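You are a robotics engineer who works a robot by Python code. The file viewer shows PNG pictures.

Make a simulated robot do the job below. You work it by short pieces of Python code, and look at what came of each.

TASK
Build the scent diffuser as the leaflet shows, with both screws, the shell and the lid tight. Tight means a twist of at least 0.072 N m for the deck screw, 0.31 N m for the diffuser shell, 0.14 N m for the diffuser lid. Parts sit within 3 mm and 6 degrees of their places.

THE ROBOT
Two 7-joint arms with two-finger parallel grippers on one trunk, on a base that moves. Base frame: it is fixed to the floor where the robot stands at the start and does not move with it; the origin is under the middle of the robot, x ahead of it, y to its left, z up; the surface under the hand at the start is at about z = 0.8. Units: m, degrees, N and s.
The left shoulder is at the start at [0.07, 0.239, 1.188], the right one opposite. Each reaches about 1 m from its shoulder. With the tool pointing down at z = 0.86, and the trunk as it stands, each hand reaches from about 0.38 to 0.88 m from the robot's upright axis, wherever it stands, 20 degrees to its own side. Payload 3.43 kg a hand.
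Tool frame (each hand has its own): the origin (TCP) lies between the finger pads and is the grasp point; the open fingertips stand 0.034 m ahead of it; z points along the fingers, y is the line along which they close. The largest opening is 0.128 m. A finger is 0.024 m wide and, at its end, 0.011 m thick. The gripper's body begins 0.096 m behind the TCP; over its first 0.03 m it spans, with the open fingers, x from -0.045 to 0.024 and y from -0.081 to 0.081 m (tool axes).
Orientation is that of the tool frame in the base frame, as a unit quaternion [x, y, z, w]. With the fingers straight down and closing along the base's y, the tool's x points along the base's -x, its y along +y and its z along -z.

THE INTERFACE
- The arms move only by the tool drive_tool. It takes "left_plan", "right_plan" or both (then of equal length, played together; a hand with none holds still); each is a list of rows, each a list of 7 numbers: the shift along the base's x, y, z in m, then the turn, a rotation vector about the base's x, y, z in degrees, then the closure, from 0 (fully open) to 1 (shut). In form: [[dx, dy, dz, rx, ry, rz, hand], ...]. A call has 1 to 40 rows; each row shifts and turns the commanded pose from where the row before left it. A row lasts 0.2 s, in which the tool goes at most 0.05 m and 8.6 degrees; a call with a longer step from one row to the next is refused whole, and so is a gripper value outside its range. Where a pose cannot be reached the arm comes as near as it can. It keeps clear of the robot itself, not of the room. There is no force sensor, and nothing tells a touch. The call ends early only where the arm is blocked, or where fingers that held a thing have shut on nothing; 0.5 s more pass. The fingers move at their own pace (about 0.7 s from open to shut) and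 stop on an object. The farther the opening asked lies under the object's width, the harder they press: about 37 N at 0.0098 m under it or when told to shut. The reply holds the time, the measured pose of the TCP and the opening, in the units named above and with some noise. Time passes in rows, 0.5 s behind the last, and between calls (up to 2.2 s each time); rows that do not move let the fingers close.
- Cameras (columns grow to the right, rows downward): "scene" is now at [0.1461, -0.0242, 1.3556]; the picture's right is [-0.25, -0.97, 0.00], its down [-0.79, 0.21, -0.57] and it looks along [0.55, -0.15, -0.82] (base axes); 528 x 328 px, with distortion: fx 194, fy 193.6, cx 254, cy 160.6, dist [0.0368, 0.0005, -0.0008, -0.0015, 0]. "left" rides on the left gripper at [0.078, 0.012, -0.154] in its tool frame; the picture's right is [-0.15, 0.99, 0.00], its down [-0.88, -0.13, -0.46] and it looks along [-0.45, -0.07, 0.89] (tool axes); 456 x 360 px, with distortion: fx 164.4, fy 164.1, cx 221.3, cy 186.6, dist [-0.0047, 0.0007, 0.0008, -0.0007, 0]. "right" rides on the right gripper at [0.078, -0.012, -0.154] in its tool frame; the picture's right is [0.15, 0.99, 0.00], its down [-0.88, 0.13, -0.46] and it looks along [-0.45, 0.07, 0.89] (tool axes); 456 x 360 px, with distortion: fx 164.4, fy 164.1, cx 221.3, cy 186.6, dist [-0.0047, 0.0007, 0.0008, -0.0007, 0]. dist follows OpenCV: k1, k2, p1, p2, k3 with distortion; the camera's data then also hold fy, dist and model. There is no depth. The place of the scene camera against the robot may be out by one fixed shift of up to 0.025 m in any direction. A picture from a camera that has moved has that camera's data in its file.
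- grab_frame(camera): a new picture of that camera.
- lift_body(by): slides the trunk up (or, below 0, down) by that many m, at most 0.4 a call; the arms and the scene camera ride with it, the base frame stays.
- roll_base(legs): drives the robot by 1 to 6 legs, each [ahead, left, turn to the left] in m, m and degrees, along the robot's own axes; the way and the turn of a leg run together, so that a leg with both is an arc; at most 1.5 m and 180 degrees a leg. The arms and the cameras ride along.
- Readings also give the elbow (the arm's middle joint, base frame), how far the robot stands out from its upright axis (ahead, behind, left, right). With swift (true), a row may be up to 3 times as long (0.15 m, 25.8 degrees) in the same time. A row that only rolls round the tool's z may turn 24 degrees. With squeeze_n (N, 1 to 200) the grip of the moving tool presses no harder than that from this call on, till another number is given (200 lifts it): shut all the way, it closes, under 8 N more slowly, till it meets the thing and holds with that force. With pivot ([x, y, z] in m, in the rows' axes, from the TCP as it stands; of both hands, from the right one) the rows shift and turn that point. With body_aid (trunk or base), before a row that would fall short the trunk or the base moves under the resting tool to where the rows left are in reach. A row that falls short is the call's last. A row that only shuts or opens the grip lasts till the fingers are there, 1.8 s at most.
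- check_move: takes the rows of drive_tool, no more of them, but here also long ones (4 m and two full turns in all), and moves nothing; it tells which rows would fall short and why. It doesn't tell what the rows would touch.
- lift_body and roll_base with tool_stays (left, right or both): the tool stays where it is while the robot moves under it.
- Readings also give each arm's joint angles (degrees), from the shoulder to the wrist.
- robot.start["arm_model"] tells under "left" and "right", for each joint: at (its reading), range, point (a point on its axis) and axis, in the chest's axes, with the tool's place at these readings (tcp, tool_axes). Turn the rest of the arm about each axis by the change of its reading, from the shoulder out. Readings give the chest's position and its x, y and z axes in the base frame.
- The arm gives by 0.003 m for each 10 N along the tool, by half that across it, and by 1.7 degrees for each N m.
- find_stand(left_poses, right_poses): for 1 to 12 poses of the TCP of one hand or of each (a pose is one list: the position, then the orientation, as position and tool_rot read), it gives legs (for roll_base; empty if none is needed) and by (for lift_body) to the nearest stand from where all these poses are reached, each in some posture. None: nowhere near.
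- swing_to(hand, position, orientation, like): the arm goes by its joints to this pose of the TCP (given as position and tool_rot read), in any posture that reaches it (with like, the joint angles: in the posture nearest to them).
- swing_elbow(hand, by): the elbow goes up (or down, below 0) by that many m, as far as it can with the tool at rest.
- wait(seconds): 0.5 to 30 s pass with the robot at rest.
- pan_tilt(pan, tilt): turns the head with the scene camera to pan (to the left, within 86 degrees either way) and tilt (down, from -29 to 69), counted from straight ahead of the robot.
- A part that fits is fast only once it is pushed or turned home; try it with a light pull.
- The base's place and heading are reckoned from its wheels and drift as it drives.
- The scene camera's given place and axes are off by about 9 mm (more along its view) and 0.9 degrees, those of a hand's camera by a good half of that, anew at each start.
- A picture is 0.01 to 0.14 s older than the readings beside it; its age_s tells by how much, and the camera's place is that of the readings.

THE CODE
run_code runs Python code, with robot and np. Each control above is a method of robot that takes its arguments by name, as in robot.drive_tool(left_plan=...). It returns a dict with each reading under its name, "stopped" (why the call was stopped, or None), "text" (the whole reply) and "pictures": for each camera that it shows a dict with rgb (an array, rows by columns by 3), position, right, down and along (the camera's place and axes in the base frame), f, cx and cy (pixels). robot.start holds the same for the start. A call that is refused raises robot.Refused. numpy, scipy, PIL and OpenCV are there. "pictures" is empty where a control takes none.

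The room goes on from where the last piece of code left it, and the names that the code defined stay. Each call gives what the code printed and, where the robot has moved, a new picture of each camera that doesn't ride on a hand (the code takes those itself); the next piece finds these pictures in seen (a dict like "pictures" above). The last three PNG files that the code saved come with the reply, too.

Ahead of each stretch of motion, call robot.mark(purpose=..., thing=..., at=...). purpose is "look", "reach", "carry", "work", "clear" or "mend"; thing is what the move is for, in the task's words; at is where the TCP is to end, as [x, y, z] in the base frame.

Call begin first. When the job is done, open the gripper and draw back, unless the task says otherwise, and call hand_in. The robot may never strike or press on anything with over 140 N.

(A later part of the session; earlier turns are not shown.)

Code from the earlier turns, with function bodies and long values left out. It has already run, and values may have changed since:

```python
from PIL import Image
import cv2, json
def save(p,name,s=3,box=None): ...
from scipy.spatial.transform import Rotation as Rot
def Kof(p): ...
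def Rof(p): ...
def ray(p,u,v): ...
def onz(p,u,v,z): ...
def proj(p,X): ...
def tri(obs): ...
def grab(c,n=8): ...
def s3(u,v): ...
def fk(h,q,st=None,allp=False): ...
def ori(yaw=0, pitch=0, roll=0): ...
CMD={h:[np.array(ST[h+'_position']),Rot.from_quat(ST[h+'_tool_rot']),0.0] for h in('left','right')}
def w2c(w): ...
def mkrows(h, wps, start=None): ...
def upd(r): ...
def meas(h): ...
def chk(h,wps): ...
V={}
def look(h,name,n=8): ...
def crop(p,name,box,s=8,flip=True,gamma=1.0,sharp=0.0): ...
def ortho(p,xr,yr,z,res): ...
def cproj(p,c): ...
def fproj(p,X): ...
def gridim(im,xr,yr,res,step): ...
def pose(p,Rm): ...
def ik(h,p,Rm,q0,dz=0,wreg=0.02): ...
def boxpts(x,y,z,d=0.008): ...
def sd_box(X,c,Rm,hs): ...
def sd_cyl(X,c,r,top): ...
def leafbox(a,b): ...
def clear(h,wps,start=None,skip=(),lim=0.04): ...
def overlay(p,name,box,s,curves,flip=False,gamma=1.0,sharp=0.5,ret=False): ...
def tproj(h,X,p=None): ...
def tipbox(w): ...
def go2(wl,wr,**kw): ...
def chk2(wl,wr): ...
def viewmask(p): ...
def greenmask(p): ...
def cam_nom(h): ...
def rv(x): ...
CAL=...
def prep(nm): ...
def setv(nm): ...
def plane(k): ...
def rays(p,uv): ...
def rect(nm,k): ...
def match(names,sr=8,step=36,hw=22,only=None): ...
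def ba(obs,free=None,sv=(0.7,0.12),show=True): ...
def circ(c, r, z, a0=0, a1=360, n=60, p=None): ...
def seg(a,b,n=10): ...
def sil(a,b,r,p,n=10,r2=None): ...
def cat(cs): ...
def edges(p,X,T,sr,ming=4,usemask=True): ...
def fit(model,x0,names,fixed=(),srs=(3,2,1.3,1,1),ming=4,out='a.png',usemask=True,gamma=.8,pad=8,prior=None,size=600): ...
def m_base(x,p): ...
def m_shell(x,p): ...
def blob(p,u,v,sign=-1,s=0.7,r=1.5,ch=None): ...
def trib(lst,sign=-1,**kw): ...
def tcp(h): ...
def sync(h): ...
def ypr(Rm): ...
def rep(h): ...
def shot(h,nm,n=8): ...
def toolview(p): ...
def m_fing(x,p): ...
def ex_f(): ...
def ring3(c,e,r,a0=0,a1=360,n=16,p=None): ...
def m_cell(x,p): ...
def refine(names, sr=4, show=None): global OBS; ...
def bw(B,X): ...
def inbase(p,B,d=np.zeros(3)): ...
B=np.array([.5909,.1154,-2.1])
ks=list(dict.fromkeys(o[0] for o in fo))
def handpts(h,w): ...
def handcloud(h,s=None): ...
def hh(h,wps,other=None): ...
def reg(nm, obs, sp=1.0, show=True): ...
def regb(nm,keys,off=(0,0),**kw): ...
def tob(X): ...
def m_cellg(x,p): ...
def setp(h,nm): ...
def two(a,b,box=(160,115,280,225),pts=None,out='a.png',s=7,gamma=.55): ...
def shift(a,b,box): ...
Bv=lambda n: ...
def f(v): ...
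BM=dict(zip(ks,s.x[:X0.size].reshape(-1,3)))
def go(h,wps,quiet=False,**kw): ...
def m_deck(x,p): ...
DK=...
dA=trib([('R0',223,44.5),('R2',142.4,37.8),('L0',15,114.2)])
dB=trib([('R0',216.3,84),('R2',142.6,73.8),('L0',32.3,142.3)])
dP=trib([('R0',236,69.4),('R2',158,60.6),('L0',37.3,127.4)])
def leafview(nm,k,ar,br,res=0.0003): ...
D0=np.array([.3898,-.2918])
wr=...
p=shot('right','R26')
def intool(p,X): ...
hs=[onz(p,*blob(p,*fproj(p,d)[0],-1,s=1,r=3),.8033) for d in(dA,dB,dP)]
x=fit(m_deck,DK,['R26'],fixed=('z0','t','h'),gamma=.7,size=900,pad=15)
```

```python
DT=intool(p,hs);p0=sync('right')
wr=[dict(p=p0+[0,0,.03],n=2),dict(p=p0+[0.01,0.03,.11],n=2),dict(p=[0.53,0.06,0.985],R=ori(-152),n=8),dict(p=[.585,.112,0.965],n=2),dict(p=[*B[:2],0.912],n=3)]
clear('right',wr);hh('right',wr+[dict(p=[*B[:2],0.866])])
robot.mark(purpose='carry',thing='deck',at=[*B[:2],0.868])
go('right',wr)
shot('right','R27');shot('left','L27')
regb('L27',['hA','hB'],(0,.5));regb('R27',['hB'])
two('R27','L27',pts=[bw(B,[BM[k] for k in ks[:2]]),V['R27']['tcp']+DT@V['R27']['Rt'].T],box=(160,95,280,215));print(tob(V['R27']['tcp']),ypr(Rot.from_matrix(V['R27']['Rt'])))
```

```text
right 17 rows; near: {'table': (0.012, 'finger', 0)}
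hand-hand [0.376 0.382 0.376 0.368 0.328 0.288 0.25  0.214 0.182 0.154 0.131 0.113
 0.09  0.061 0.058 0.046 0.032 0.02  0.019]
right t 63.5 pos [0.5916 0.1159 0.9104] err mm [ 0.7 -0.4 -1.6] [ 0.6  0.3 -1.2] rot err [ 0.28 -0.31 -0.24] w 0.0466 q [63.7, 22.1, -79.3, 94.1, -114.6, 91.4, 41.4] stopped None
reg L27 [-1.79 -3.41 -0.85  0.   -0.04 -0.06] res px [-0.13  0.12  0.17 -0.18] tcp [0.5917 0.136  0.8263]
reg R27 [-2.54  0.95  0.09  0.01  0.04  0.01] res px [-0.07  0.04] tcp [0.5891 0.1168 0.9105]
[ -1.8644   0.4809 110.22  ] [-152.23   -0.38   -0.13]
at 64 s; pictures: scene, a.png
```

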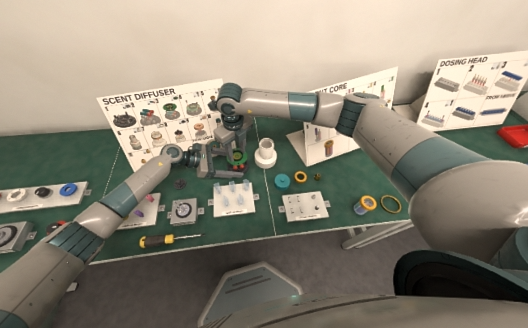

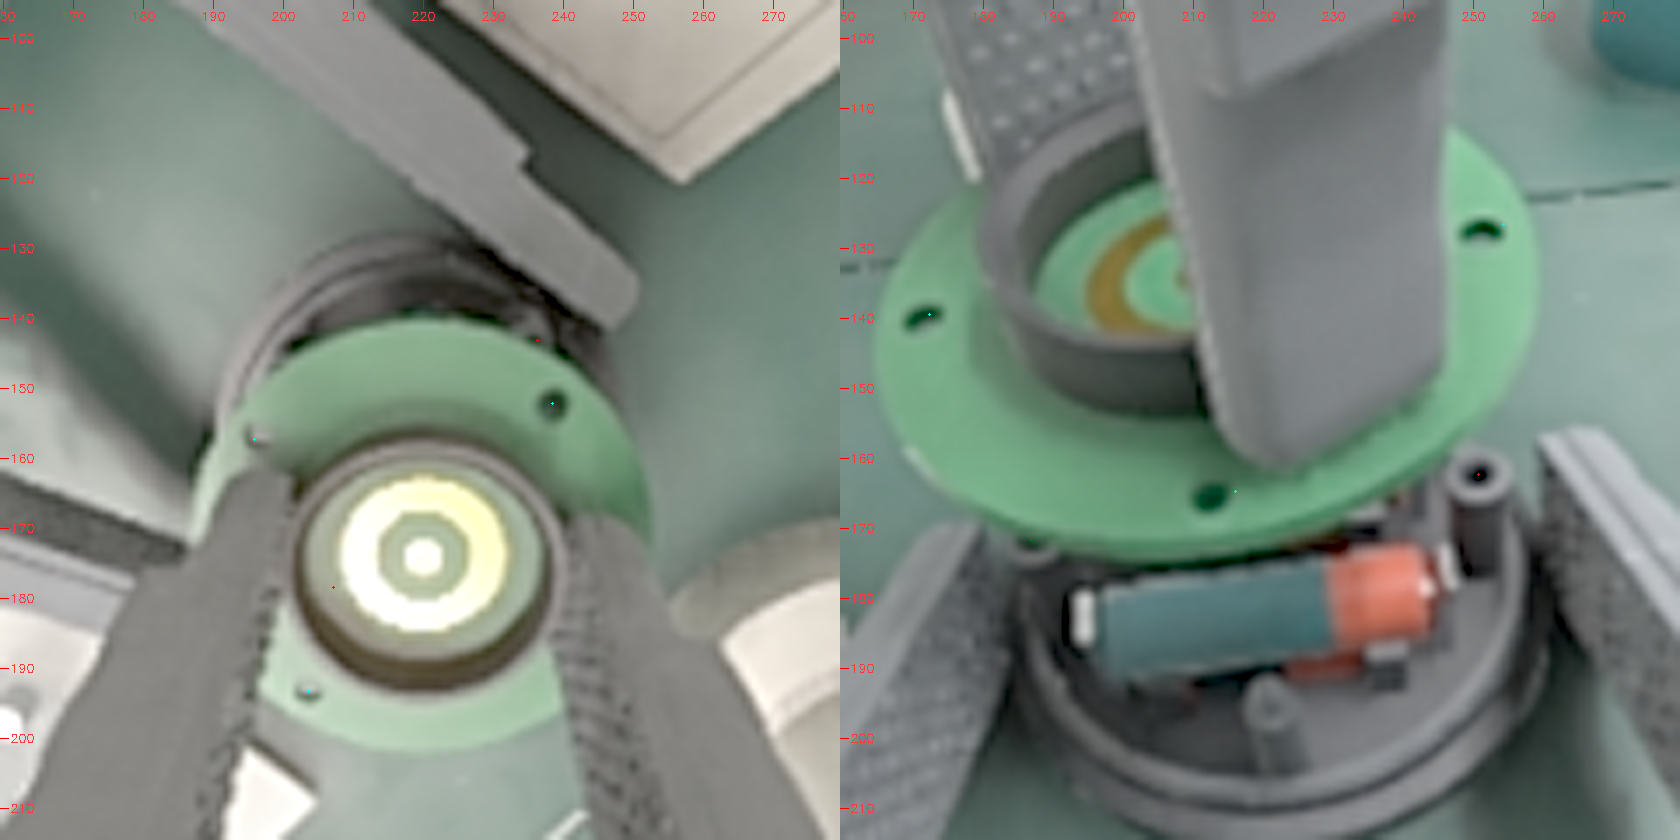

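```python
regb('L9',['hA','hB','p1','p2'],(0,.5),sp=2);regb('R24',['hA','hB']);regb('R16',['hA','hB','p1']);regb('R10',['hA','p1']);regb('R20',['hB']);regb('L24',['hA','hB'],(0,.5))
def fixL(nm,ref='L9',box=(196,196,256,220)):
    for k in('position','right','down','along','tcp','Rt'): V[nm][k]=V[ref][k].copy()
    print('base in left picture moved px',shift(ref,nm,box))
fixL('L27')
def patch(p,X,Rm,hs,res=.0004):
    a=np.arange(-hs,hs,res);Bb,A=np.meshgrid(a,a,indexing='ij');uv=fproj(p,X+A.reshape(-1,1)*Rm[:,0]+Bb.reshape(-1,1)*Rm[:,1]).reshape(*A.shape,2).astype(np.float32)
    g=cv2.remap(p['flt'].mean(2),uv[...,0],uv[...,1],cv2.INTER_CUBIC);m=cv2.remap(p['vm'].astype(np.float32),uv[...,0],uv[...,1],cv2.INTER_LINEAR)
    return cv2.GaussianBlur(g,(0,0),2)-cv2.GaussianBlur(g,(0,0),10),m.mean()
def corr(nm,ref,X,Rm,hs=.012):
    T,m1=patch(V[ref],X,Rm,hs);I,m2=patch(V[nm],X,Rm,hs+.004)
    if min(m1,m2)<.9: return None
    C=cv2.matchTemplate(I,T,cv2.TM_CCOEFF_NORMED);y,x=np.unravel_index(C.argmax(),C.shape)
    try: cc,m=cv2.findTransformECC(T,I,np.array([[1,0,x],[0,1,y]],np.float32),cv2.MOTION_TRANSLATION,(3,50,1e-5),None,1)
    except cv2.error: return None
    d=(m[:,2]-10)*.0004
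    if cc<.85: return None
    return (X,*fproj(V[nm],X+Rm[:,:2]@d)[0],.2)
def landm():
    o,Rm=plane('LL');out=[(o+Rm[:,0]*a+Rm[:,1]*b,Rm,hs) for a,b,hs in((-.207,-.145,.014),(-.125,-.106,.014),(-.15,-.106,.016))]
    out+=[(np.array([.4974,.0829,.8095]),np.eye(3),.008)]
    return out
def regl(nm,ref,extra=[]):
    CAL[nm]=np.zeros(6);setv(nm);o=[c for c in(corr(nm,ref,*l) for l in landm()) if c];reg(nm,o+extra)
regl('R27','R24');print(tob(V['R27']['tcp']))
def m_deckL(x,p):
    c=(x['x'],x['y']);z0=x['z0'];return [circ(c,x['r'],z0+x['t'],55,125,20,p),circ(c,x['r'],z0+x['t'],-120,-55,20,p),circ(c,x['r'],z0,-40,40,20,p),circ(c,x['rs'],z0+x['t'],10,60,8,p)]
x=fit(m_deckL,dict(DK,x=B[0],y=B[1],z0=.9104-.0383,t=.003,r=.0403),['L27'],fixed=('h','r','rs','t'),usemask=False,prior=dict(z0=.001));print(tob([x['x'],x['y'],x['z0']]))
two('R27','L27',pts=[bw(B,[BM[k] for k in ks[:2]]),V['R27']['tcp']+DT@V['R27']['Rt'].T],box=(160,95,280,215),out='b.png');print(tob(V['R27']['tcp']+DT@V['R27']['Rt'].T))
```

```text
reg L9 [-0.21 -1.71 -0.8  -0.02  0.   -0.01] res px [-0.05  0.09  0.    0.01  0.01 -0.01  0.04 -0.11] tcp [0.5919 0.1374 0.828 ]
reg R24 [-0.25  0.37  0.56  0.01  0.01 -0.01] res px [-0.04  0.07  0.02 -0.04] tcp [0.5928 0.12   0.9112]
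reg R16 [ 0.27 -0.21 -1.02 -0.    0.01  0.02] res px [-0.09  0.09  0.07 -0.12  0.03  0.01] tcp [0.5904 0.1034 0.8973]
reg R10 [-0.25 -0.2   0.24  0.01 -0.01  0.01] res px [-0.08 -0.07  0.09  0.08] tcp [0.5914 0.1025 0.8728]
reg R20 [-0.98 -0.07  0.23 -0.    0.01 -0.  ] res px [-0.    0.03] tcp [0.5924 0.1302 0.8719]
reg L24 [ 0.27 -1.26  0.16  0.    0.    0.  ] res px [-0.05 -0.01  0.04 -0.01] tcp [0.5921 0.1373 0.8274]
base in left picture moved px (array([ 0.41, -0.08]), 0.684)
reg R27 [-0.17  0.01  0.03  0.    0.   -0.01] res px [-0.01 -0.01  0.02 -0.08 -0.02  0.1 ] tcp [0.5914 0.1159 0.9105]
[  0.5405  -0.3719 110.1597]
fit x=0.5913(0.1), y=0.1172(0.2), z0=0.8725(0.2) med res 0.11 n 57
[ 0.4104  0.9375 72.2218]
[[-34.2945  -0.1534  74.5901]
 [ 35.2989  -0.4662  75.081 ]
 [ -0.0399  34.8961  75.094 ]]
at 64 s; pictures: a.png, b.png
```

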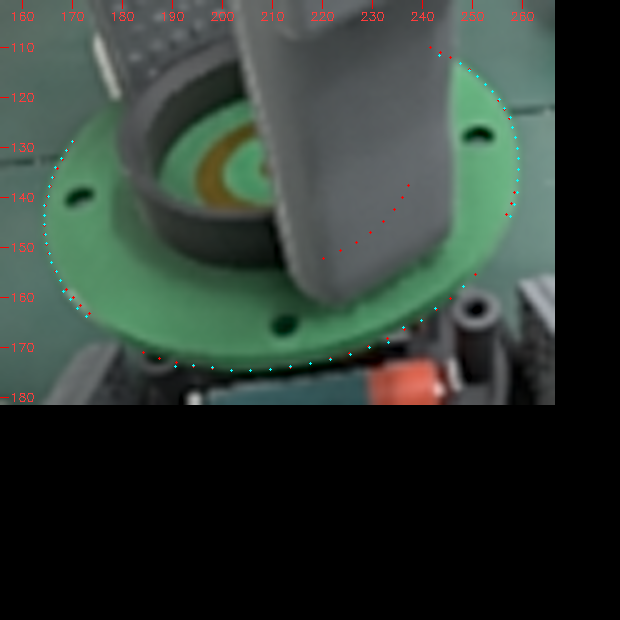

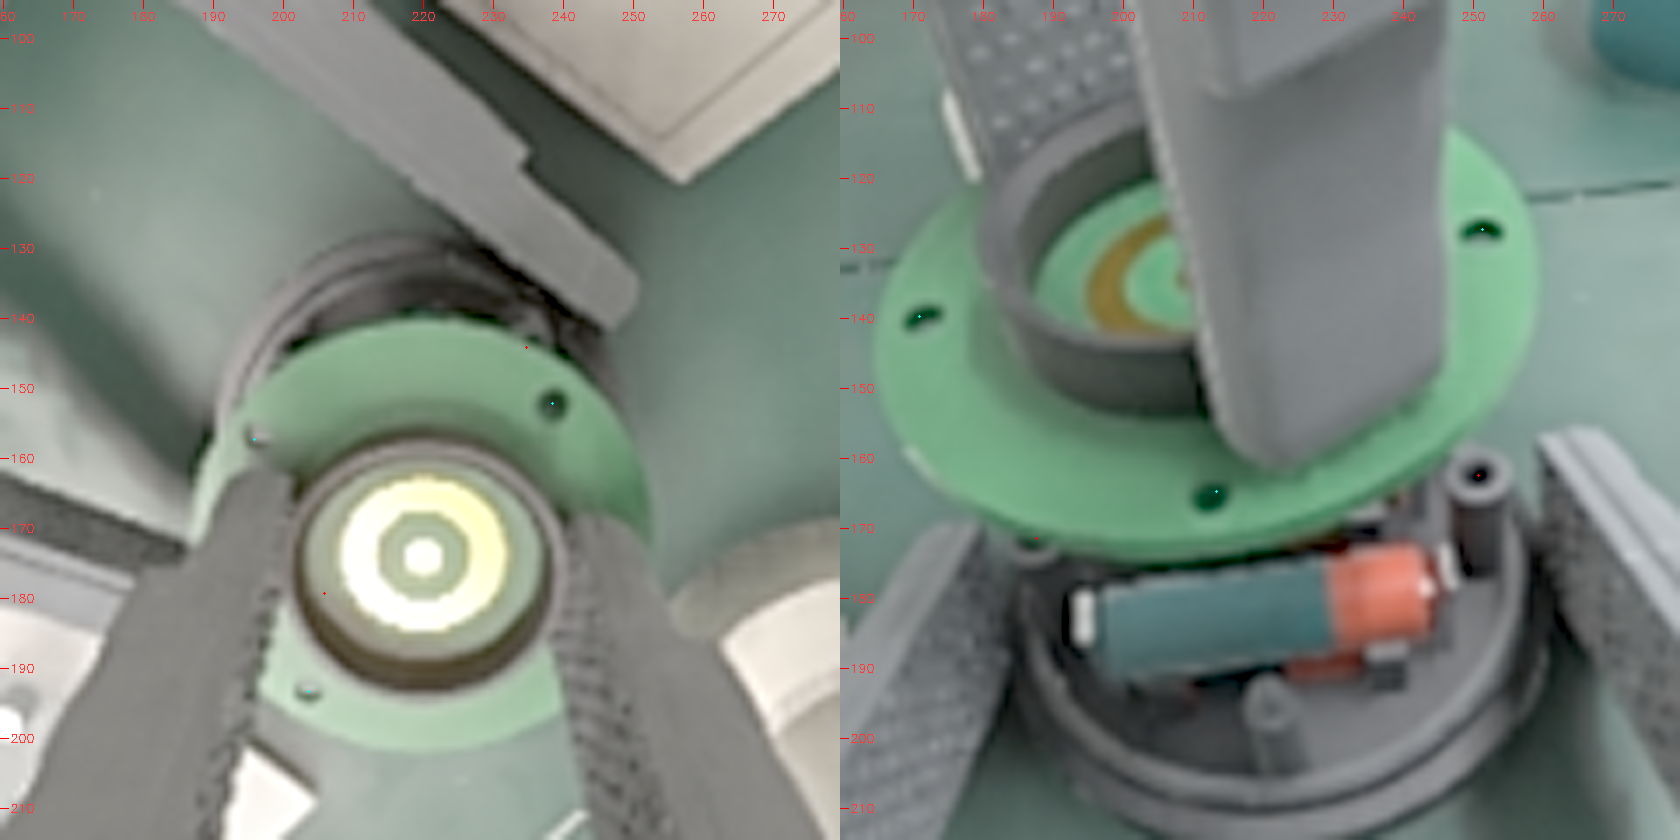

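```python
sync('right');setp('right','R27');c=CMD['right'][0]+[-.00045,0,0]
go('right',[dict(p=[c[0],c[1],.885],R=ori(-152),n=2),dict(p=[c[0],c[1],.8765],n=2)])
def deckchk(i):
    shot('right','R%d'%i);shot('left','L%d'%i);fixL('L%d'%i,box=(196,207,250,222));regl('R%d'%i,'R24');p=V['R%d'%i];H=p['tcp']+DT@p['Rt'].T
    x=fit(m_deckL,dict(DK,x=B[0],y=B[1],z0=p['tcp'][2]-.0383,t=.003,r=.0403),['L%d'%i],fixed=('h','r','rs','t'),usemask=False,prior=dict(z0=.0005),srs=(1.5,1,1),out=None);print(tob([x['x'],x['y'],x['z0']]))
    two('R%d'%i,'L%d'%i,pts=[bw(B,[BM[k] for k in('hA','hB','pinN')]),H]);print(tob(H))
deckchk(28)
```

```text
right t 64.7 pos [0.5889 0.1168 0.8778] err mm [-2.1  0.9  1.3] [-0.4  0.9  1.4] rot err [-0.25 -0.04  0.3 ] w 0.0466 q [61.7, 21.2, -80.8, 91.4, -116.7, 89.0, 39.9] stopped None
base in left picture moved px (array([0.59, 0.11]), 0.784)
reg R28 [ 1.54  0.24  0.36  0.   -0.02 -0.01] res px [ 0.07 -0.03  0.06 -0.07 -0.08  0.06] tcp [0.5904 0.117  0.8781]
fit x=0.5903(0.1), y=0.1167(0.3), z0=0.8403(0.4) med res 0.21 n 55
[-0.6311  0.3855 39.9979]
[[-35.4561   0.2395  42.3952]
 [ 34.1386   0.5825  42.6089]
 [ -1.5306  35.6112  42.4258]]
at 65 s; pictures: scene, a.png
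```

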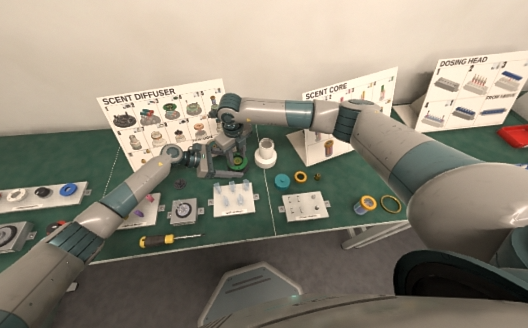

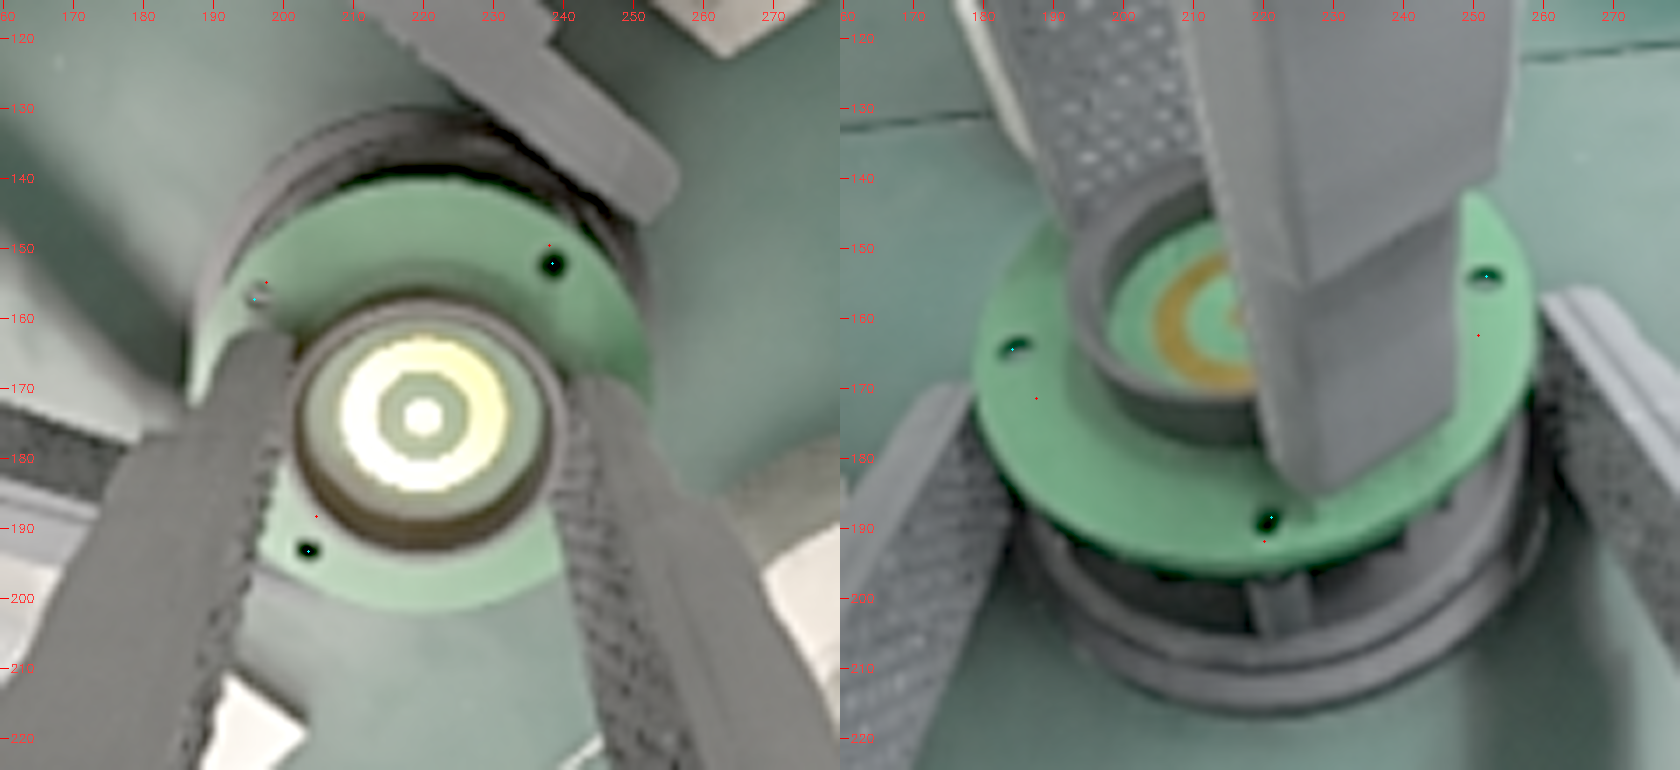

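```python
setp('right','R28');c=CMD['right'][0]+[.0006,-.0003,0];Rn=Rot.from_rotvec(np.radians([.15,0,-.5]))*CMD['right'][1]
go('right',[dict(p=[c[0],c[1],.8765],R=Rn,n=2),dict(p=[c[0],c[1],.867],n=4)])
deckchk(29)
```

```text
right t 66.0 pos [0.5907 0.1166 0.8679] err mm [-0.4 -0.1  0.9] [-0.1  0.3  1.9] rot err [-0.39  0.    0.29] w 0.0466 q [61.1, 21.0, -81.0, 90.3, -117.2, 88.3, 39.8] stopped None
base in left picture moved px (array([0.49, 0.26]), 0.731)
reg R29 [ 0.73  0.19  1.1  -0.01 -0.02 -0.02] res px [ 0.07  0.1   0.01 -0.07 -0.06 -0.  ] tcp [0.5914 0.1168 0.869 ]
fit x=0.5913(0.1), y=0.1166(0.3), z0=0.8313(0.4) med res 0.22 n 56
[ 0.4261  0.3127 30.9952]
[[-34.5362   0.3643  33.2949]
 [ 35.0589   0.0761  33.4462]
 [ -0.2912  35.4269  33.3023]]
at 66 s; pictures: scene, a.png
```

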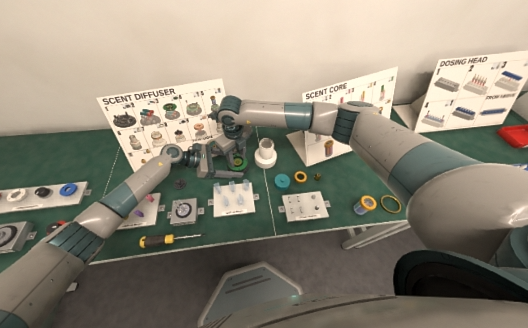

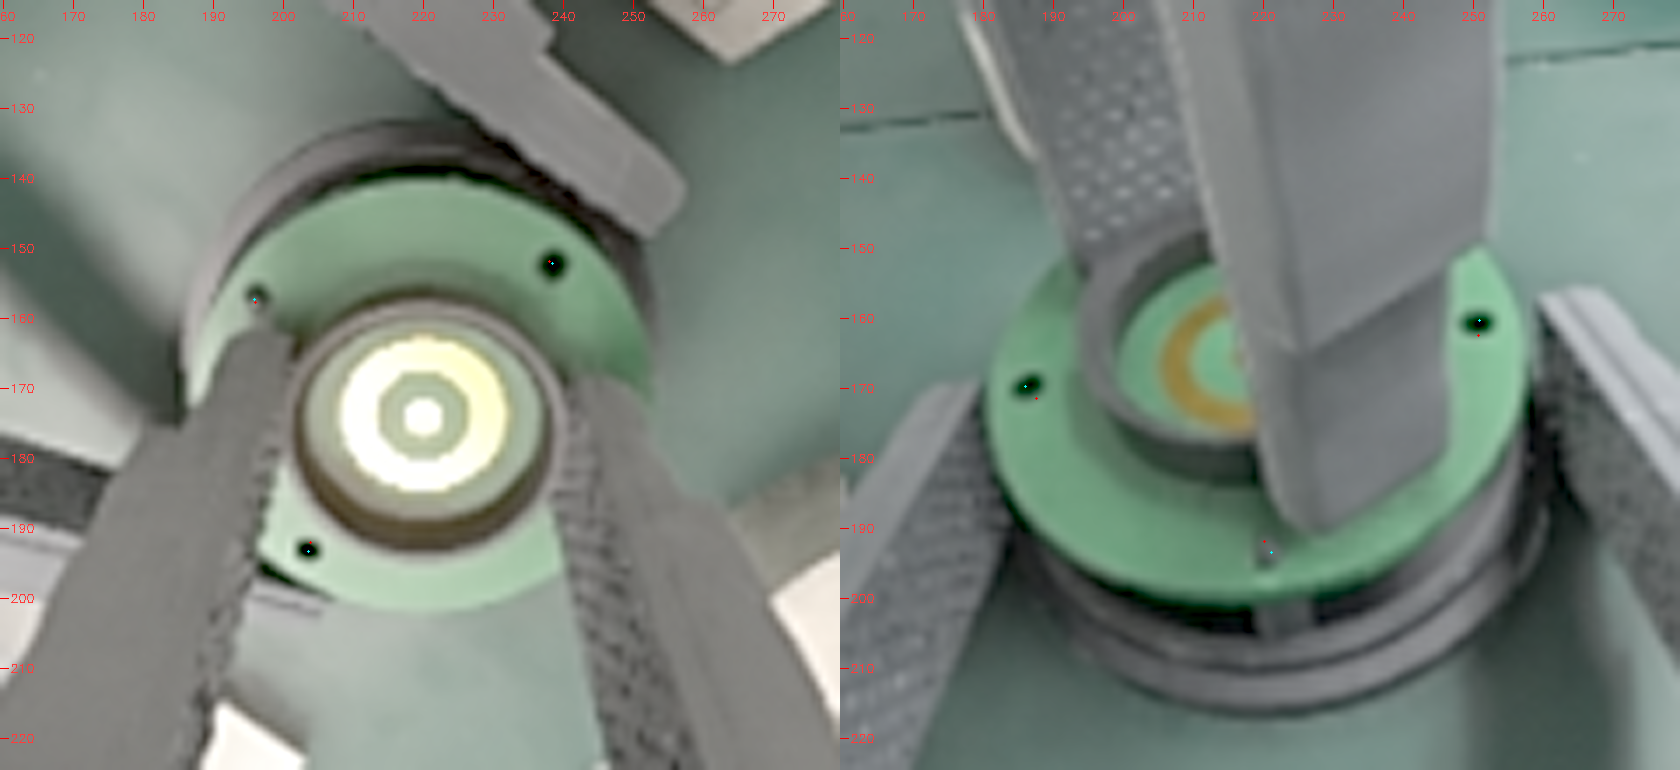

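```python
robot.mark(purpose='work',thing='deck',at=[c[0],c[1],0.868])
go('right',[dict(p=[c[0],c[1],.8615],n=3)]);deckchk(30);print(shift('L29','L30',(180,160,218,200)),shift('L29','L30',(246,152,260,172)))
go('right',[dict(p=[c[0],c[1],.8702],n=3)]);deckchk(31);print(shift('L30','L31',(180,160,218,200)),shift('L30','L31',(246,152,260,172)),shift('L30','L31',(218,160,248,192)))
```

```text
right t 66.8 pos [0.5907 0.1166 0.8679] err mm [-0.3 -0.1  6.4] [-0.1  0.2  7.4] rot err [-0.3  -0.05  0.32] w 0.0466 q [61.1, 21.0, -81.0, 90.1, -117.2, 88.1, 39.6] stopped None
base in left picture moved px (array([0.44, 0.25]), 0.744)
reg R30 [ 0.67  0.16  1.   -0.   -0.01 -0.02] res px [ 0.05  0.1   0.02 -0.06 -0.05 -0.02] tcp [0.5914 0.1167 0.8689]
fit x=0.5913(0.1), y=0.1166(0.3), z0=0.8311(0.3) med res 0.23 n 55
[ 0.4278  0.2749 30.7993]
[[-34.5108   0.3829  33.1426]
 [ 35.0843   0.1249  33.3453]
 [ -0.2812  35.4603  33.2304]]
(array([-0.02,  0.03]), 0.999) (array([-0.02,  0.01]), 1.0)
right t 68.0 pos [0.5905 0.1157 0.8691] err mm [-0.6 -1.  -1.1] [-0.2 -0.  -0.7] rot err [-0.35 -0.08  0.24] w 0.0463 q [61.2, 21.1, -81.0, 90.6, -117.1, 88.3, 39.9] stopped None
base in left picture moved px (array([ 0.56, -0.19]), 0.82)
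reg R31 [ 0.54  0.38  0.73 -0.   -0.01 -0.01] res px [ 0.05  0.06  0.02 -0.04 -0.05 -0.01] tcp [0.591  0.1161 0.8698]
fit x=0.5910(0.1), y=0.1156(0.2), z0=0.8321(0.4) med res 0.21 n 55
[ 0.1444 -0.7322 31.807 ]
[[-34.8539  -0.2664  34.0539]
 [ 34.7407  -0.5979  34.3034]
 [ -0.5872  34.7749  34.1351]]
(array([ 0.04, -1.2 ]), 0.993) (array([ 0.19, -1.09]), 0.985) (array([-0.08, -1.23]), 0.982)
at 68 s; pictures: scene, a.png
```

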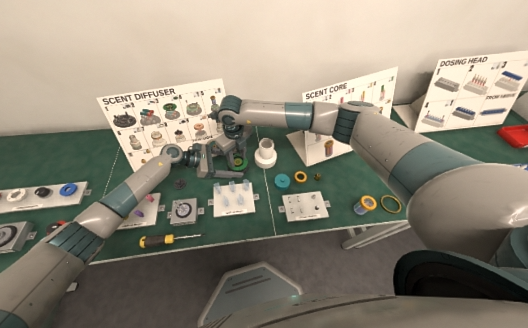

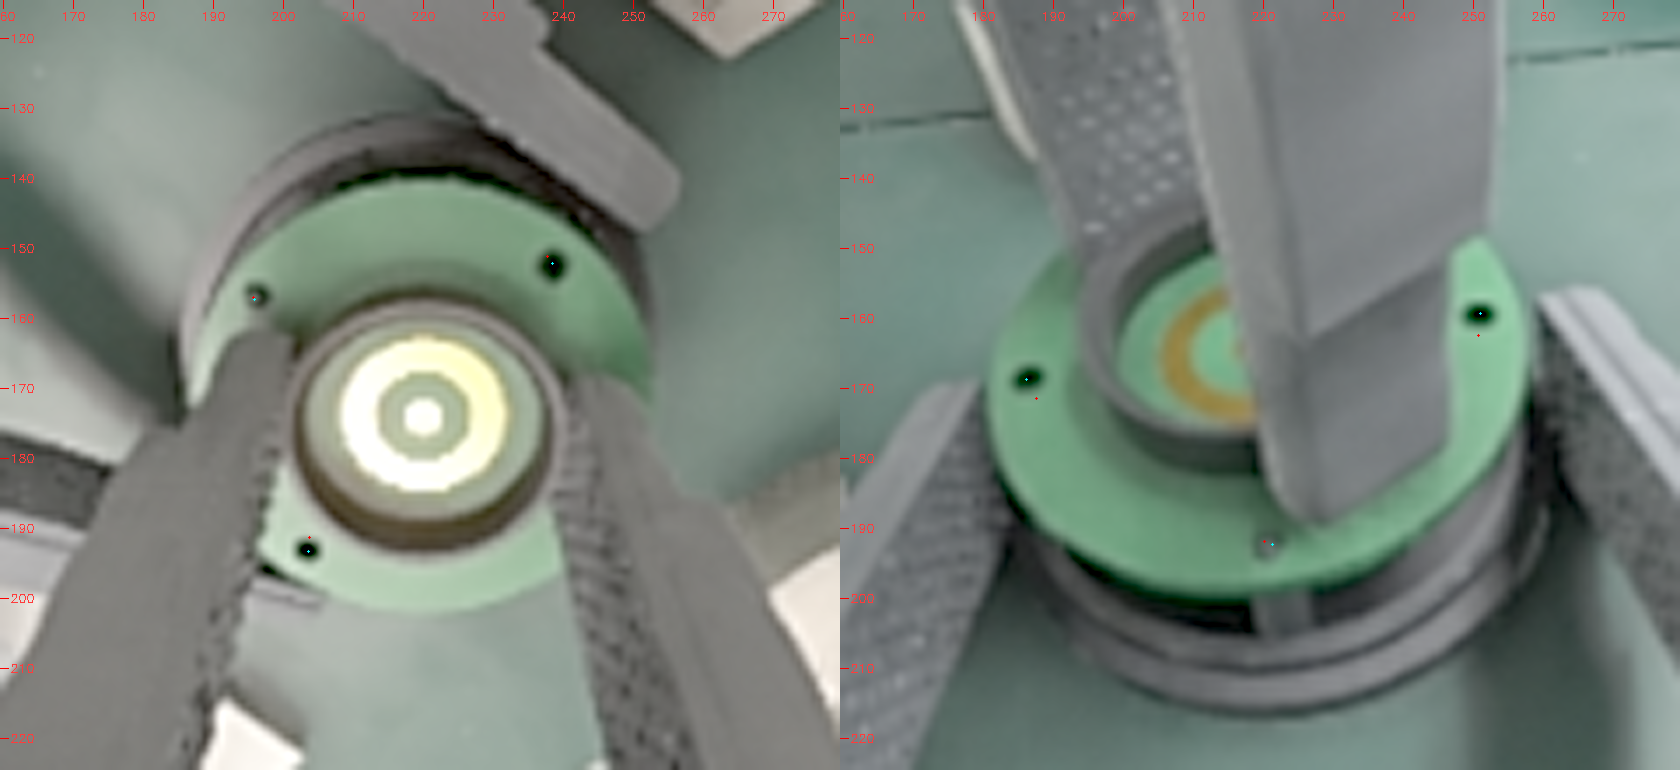

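```python
for a,b in(('L28','L29'),('L29','L30'),('L30','L31')):
    print(a,b,'rim',shift(a,b,(196,206,256,222)),'post',shift(a,b,(214,202,232,210)),'lid',shift(a,b,(262,70,320,115)),'tray',shift(a,b,(292,135,330,160)),'leaf',shift(a,b,(60,140,140,200)))
two('L30','L31',box=(195,175,255,222),s=14)
```

```text
L28 L29 rim (array([-0.02,  0.01]), 0.995) post (array([-0.13,  0.2 ]), 0.977) lid (array([-0.02,  0.03]), 1.0) tray (array([-0.01, -0.  ]), 1.0) leaf (array([0.34, 0.15]), 0.999)
L29 L30 rim (array([-0.01,  0.  ]), 1.0) post (array([-0.04,  0.03]), 0.999) lid (array([ 0.01, -0.06]), 0.999) tray (array([-0.  , -0.02]), 0.999) leaf (array([-0.01,  0.01]), 1.0)
L30 L31 rim (array([-0.09,  0.02]), 0.998) post (array([ 0.01, -0.09]), 0.995) lid (array([-0.07,  0.01]), 1.0) tray (array([-0.03, -0.02]), 1.0) leaf (array([-0.03, -0.03]), 1.0)
at 68 s; pictures: a.png
```

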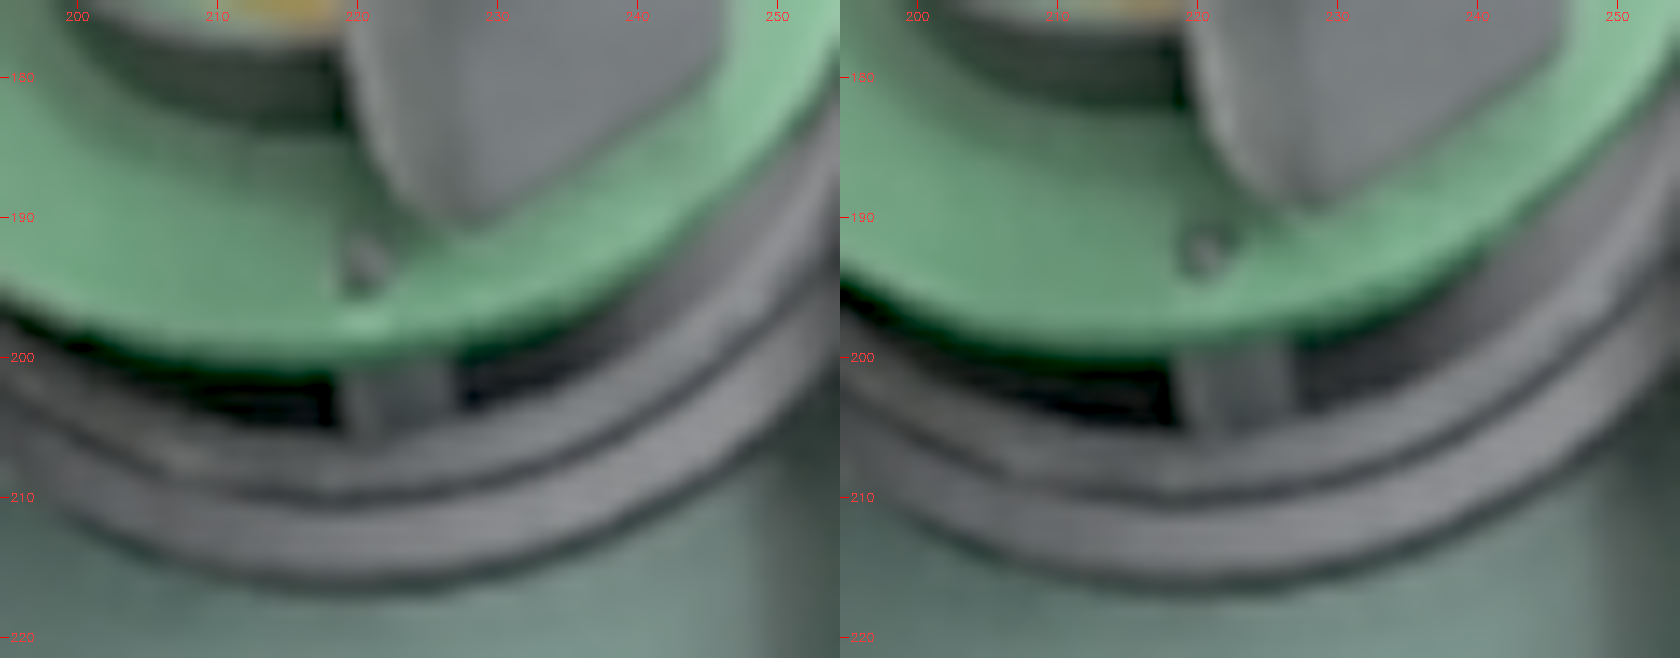

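```python
def fixL(nm,ref='L9',box=None):
    for k in('position','right','down','along','tcp','Rt'): V[nm][k]=V[ref][k].copy()
    print('base rim moved px',shift('L29',nm,(196,206,256,222)))
c=c+[-.0002,0,0]
go('right',[dict(p=[c[0],c[1]+.0003,.884],n=3),dict(p=[c[0],c[1],.877],n=2),dict(p=[c[0],c[1],.8675],n=4)]);deckchk(32)
assert V['R32']['tcp'][2]<.8705
go('right',[dict(p=[c[0],c[1],.859],n=3)]);shot('left','L33');print(shift('L30','L33',(180,160,218,200)),shift('L32','L33',(180,160,218,200)))
go('right',[dict(p=[c[0],c[1],.8692],n=4)]);deckchk(34);print(shift('L33','L34',(180,160,218,200)),shift('L33','L34',(246,152,260,172)))
```

```text
right t 69.9 pos [0.591  0.1165 0.868 ] err mm [ 0.1 -0.2  0.5] [ 1.1  1.  -0.4] rot err [-0.3  -0.14  0.34] w 0.0463 q [61.1, 21.0, -81.0, 90.5, -117.2, 88.2, 39.8] stopped None
base rim moved px (array([ 0.01, -0.01]), 0.999)
reg R32 [-0.16  0.24  0.91 -0.   -0.   -0.02] res px [ 0.04  0.12  0.04 -0.09 -0.08  0.02] tcp [0.5908 0.1167 0.8689]
fit x=0.5909(0.1), y=0.1166(0.2), z0=0.8314(0.4) med res 0.22 n 54
[-0.0383  0.2791 31.0667]
[[-35.0191   0.3137  33.0974]
 [ 34.5756   0.0782  33.4049]
 [ -0.8011  35.4022  33.2398]]
right t 70.9 pos [0.5921 0.1179 0.8669] err mm [1.3 1.2 7.9] [1.  1.  6.9] rot err [-0.2  -0.19  0.59] w 0.0468 q [61.0, 20.9, -81.1, 90.0, -117.3, 87.9, 39.2] stopped None
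(array([ 0.39, -0.09]), 0.997) (array([-0.02,  0.04]), 0.998)
right t 72.5 pos [0.5917 0.1158 0.8684] err mm [ 0.8 -0.9 -0.8] [ 0.8 -1.1 -0.3] rot err [-0.33 -0.27  0.4 ] w 0.0465 q [61.1, 21.2, -81.1, 90.7, -117.4, 88.2, 39.8] stopped None
base rim moved px (array([-0.09,  0.03]), 0.997)
reg R34 [-0.67  0.37  0.5   0.    0.01 -0.01] res px [-0.01  0.1   0.03 -0.05 -0.04 -0.01] tcp [0.591  0.1162 0.8688]
fit x=0.5910(0.1), y=0.1158(0.2), z0=0.8324(0.4) med res 0.22 n 53
[ 0.0716 -0.4856 32.1344]
[[-34.7355  -0.2775  32.9985]
 [ 34.8587  -0.4266  33.4519]
 [ -0.5614  34.8535  33.1967]]
(array([-0.36, -1.28]), 0.991) (array([-0.21, -1.13]), 0.988)
at 72 s; pictures: scene, a.png
```

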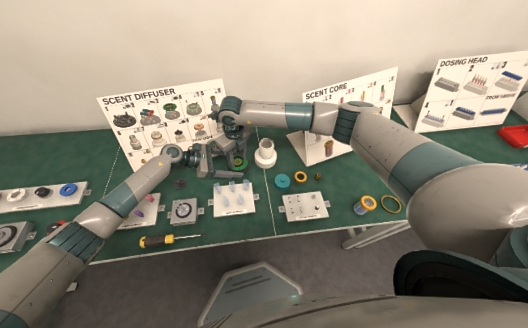

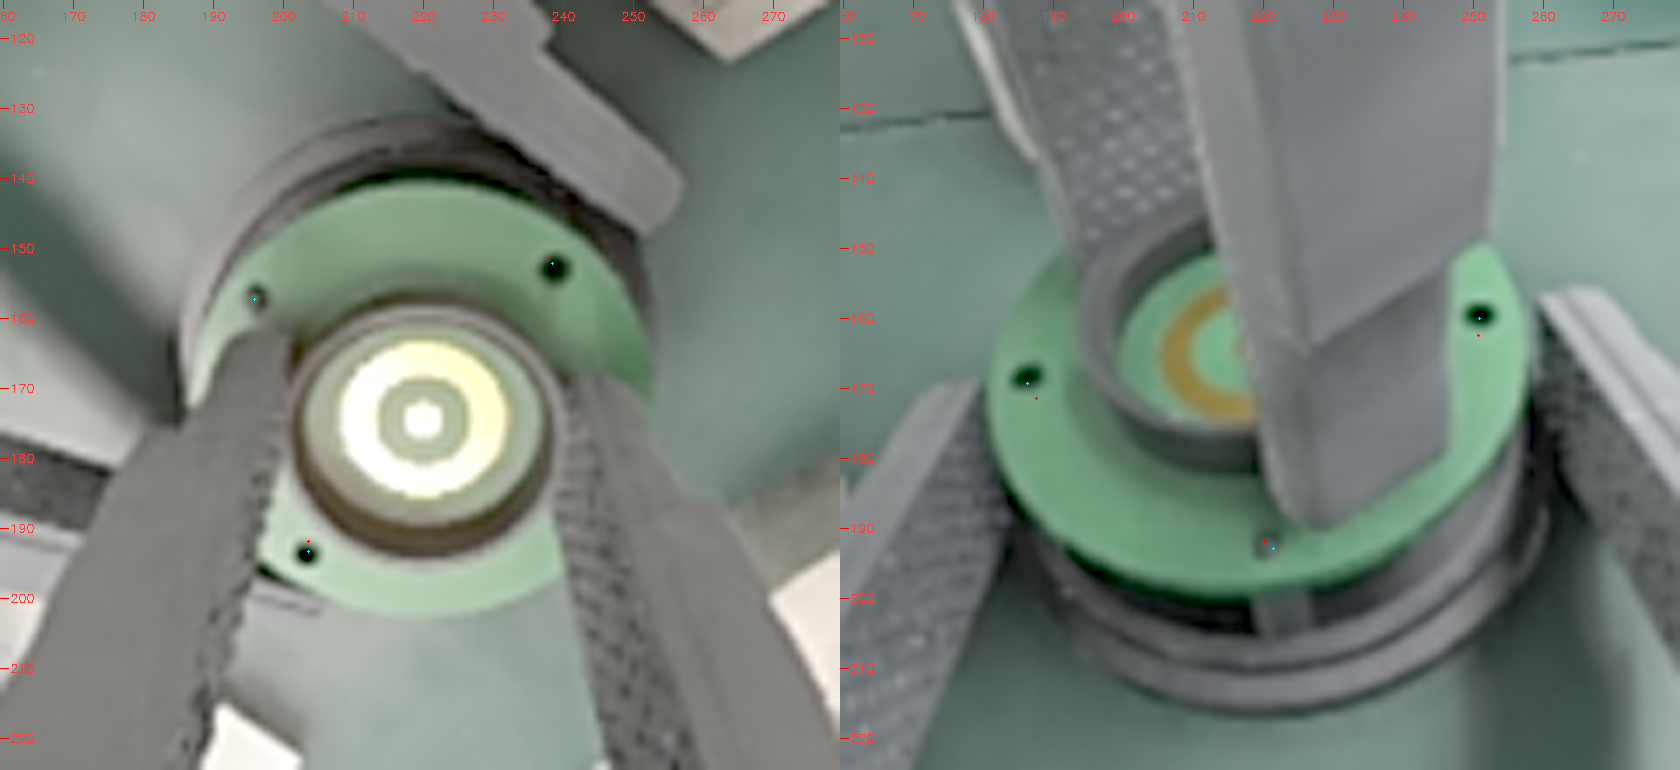

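```python
go('right',[dict(p=[c[0]+.0001,c[1],.866],n=3)]);shot('left','L35');print(shift('L30','L35',(180,160,218,200)),shift('L30','L35',(246,152,260,172)))
s_=shift('L30','L35',(180,160,218,200))[0];assert np.abs(s_).max()<.7
robot.mark(purpose='clear',thing='deck',at=[c[0],c[1],0.91])
go('right',[dict(p=[c[0]+.0001,c[1],.8672],n=1),dict(c=w2c(.054),n=1),dict(p=[c[0],c[1],.885],n=2),dict(p=[c[0],c[1]-.002,.92],n=1)])
shot('right','R36');shot('left','L36');fixL('L36');regl('R36','R24')
DH=np.array([[-.0346,.0002,.033],[.0346,-.0002,.033]])
two('R36','L36',pts=[bw(B,DH)])
for f_ in DH: print(tob(trib([(n,*fproj(V[n],bw(B,f_))[0]) for n in('R36','L36')],s=1)))
```

```text
right t 73.2 pos [0.5903 0.1161 0.8661] err mm [-0.6 -0.6  0.1] [ 1.  -0.4  1.3] rot err [-0.05  0.06  0.17] w 0.0465 q [61.0, 21.2, -80.9, 90.3, -117.1, 87.9, 39.7] stopped None
(array([ 0.19, -0.81]), 0.995) (array([ 0.06, -0.41]), 0.988)
Traceback (most recent call last):
  File "code54", line 3, in <module>
    s_=shift('L30','L35',(180,160,218,200))[0];assert np.abs(s_).max()<.7
                                                      ^^^^^^^^^^^^^^^^^^^
AssertionError
at 73 s; pictures: scene
```

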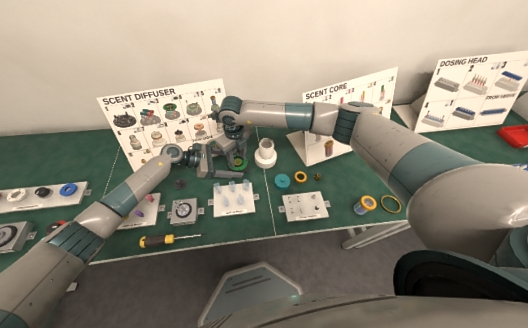

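```python
go('right',[dict(p=[c[0]+.0001,c[1]+.0008,.866],n=1),dict(p=[c[0]+.0001,c[1]+.0008,.8648],n=1)]);shot('left','L35b');print(shift('L30','L35b',(180,160,218,200)),shift('L30','L35b',(246,152,260,172)))
robot.mark(purpose='clear',thing='deck',at=[c[0],c[1],0.92])
go('right',[dict(p=[c[0]+.0001,c[1]+.0006,.8664],n=1),dict(c=w2c(.054),n=1),dict(p=[c[0],c[1],.885],n=2),dict(p=[c[0],c[1]-.002,.92],n=1)])
shot('right','R36');shot('left','L36');fixL('L36');regl('R36','R24')
DH=np.array([[-.0346,.0002,.033],[.0346,-.0002,.033]])
two('R36','L36',pts=[bw(B,DH)])
for f_ in DH: print(tob(trib([(n,*fproj(V[n],bw(B,f_))[0]) for n in('R36','L36')],s=1)))
```

```text
right t 73.8 pos [0.5902 0.1163 0.866 ] err mm [-0.8 -1.2  1.2] [ 0.9 -1.   2.4] rot err [-0.18 -0.03  0.09] w 0.0465 q [61.0, 21.1, -81.0, 90.3, -117.3, 88.0, 39.9] stopped None
(array([ 0.27, -0.8 ]), 0.993) (array([ 0.09, -0.32]), 0.989)
right t 75.7 pos [0.59   0.1129 0.9177] err mm [-0.8 -1.8 -2.3] [-0.6  0.2 -1.6] rot err [-0.16 -0.01  0.05] w 0.0544 q [64.3, 22.3, -79.0, 94.8, -113.8, 92.4, 42.0] stopped None
base rim moved px (array([-0.07,  0.04]), 0.995)
reg R36 [-0.27  1.    0.89  0.01 -0.    0.  ] res px [ 0.05  0.11 -0.05 -0.14 -0.03  0.06] tcp [0.5897 0.114  0.9186]
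[0.5566 0.1173 0.8332] [0.16 0.16]
[-34.2976  -0.2853  32.8512]
[0.6255 0.1144 0.8334] [0. 0.]
[34.6751 -0.5859 33.1475]
at 76 s; pictures: scene, a.png
```

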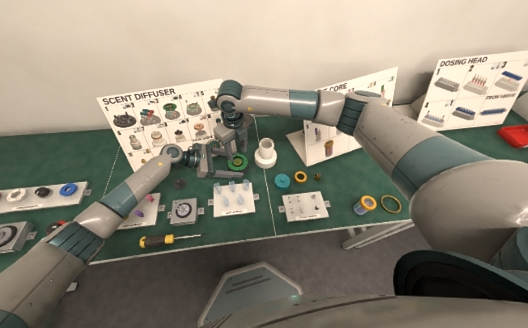

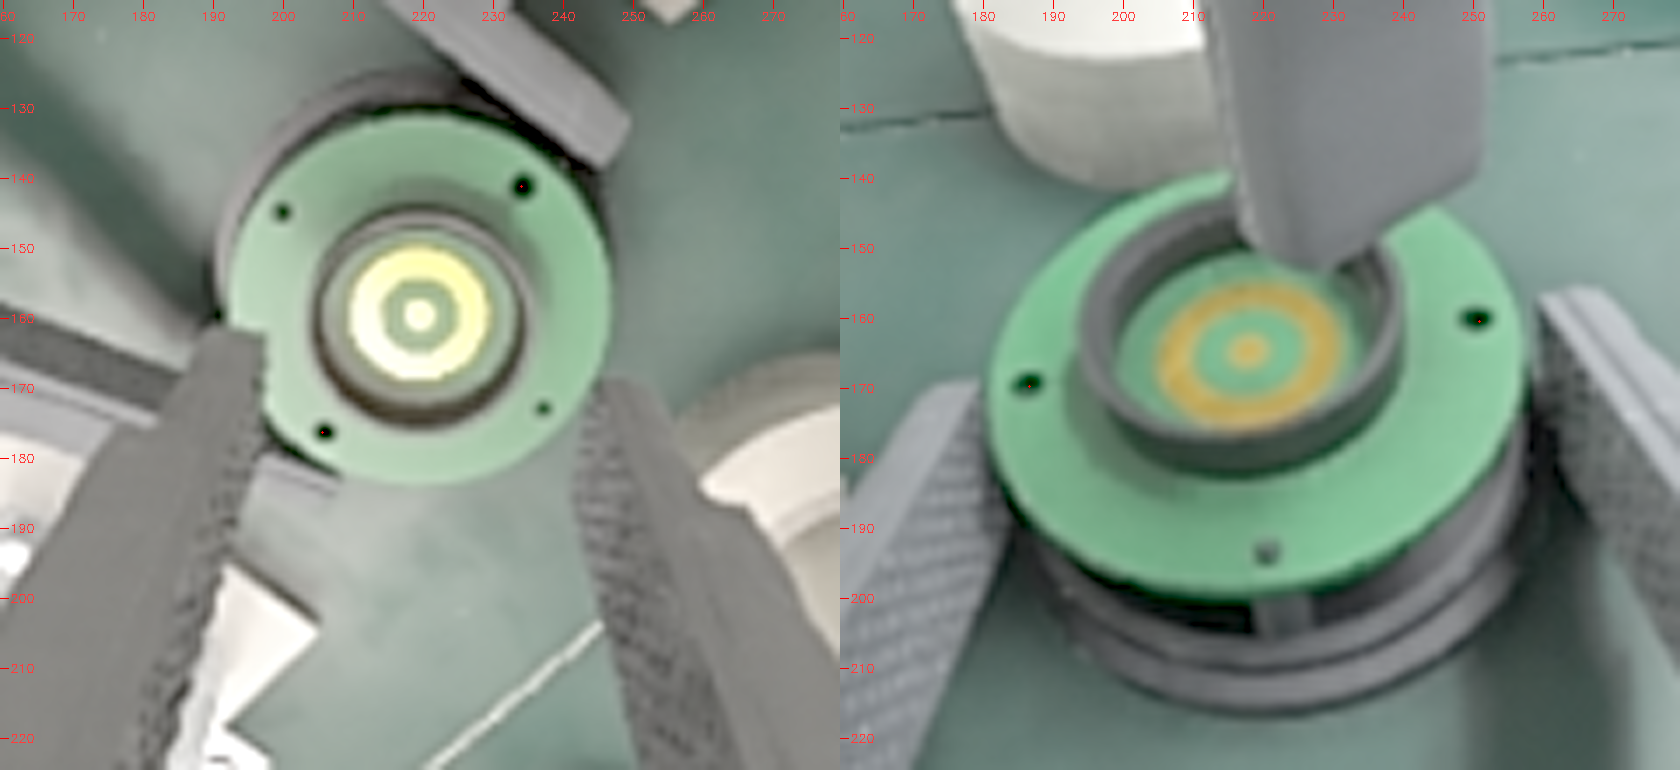

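```python
def tiles(lst,out='a.png',hw=14,s=16,gamma=1.0,pts=None,cols=4,sharp=.8):
    ims=[]
    for nm,X in lst:
        p=V[nm];u,v=np.round(fproj(p,X)[0]).astype(int);im=overlay(p,None,(u-hw,v-hw,u+hw,v+hw),s,[fproj(p,q) for q in (pts or [])],gamma=gamma,ret=True,sharp=sharp)
        c=np.zeros((2*hw*s,2*hw*s,3),np.uint8);c[:im.shape[0],:im.shape[1]]=im;cv2.putText(c,nm,(40,c.shape[0]-8),0,.6,(255,0,255),2);ims.append(c)
    while len(ims)>cols and len(ims)%cols: ims.append(ims[0]*0)
    Image.fromarray(np.vstack([np.hstack(ims[i:i+cols]) for i in range(0,len(ims),cols)])).save(out)
s1,e=tri([(V['R25'],*s3(255,297)),(V['R8'],*s3(638,633)),(V['R0'],*s3(901,210))]);print(s1,e)
s2,e=tri([(V['R25'],*s3(208,391)),(V['R2'],*s3(650,108)),(V['R0'],*s3(937,129))]);print(s2,e)
tiles([(n,s1-[0,0,.008]) for n in('R25','R8','R9','R18','R26','L16','L24')]+[('R19',s2)],gamma=1.3)
tiles([(n,s2-[0,0,.008]) for n in('R25','R26','L16','L8')]+[(n,[.338,.283,.81]) for n in('L3','L4','R2','L0')],out='b.png')
```

```text
[ 0.3769 -0.1295  0.8262] [np.float64(0.00047323205408078014), np.float64(0.00038835665376696826), np.float64(0.0008071063375203587)]
[ 0.3347 -0.1238  0.8288] [np.float64(0.0005272372266474837), np.float64(0.0003895347146713608), np.float64(0.0006487739760675105)]
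at 76 s; pictures: a.png, b.png
```

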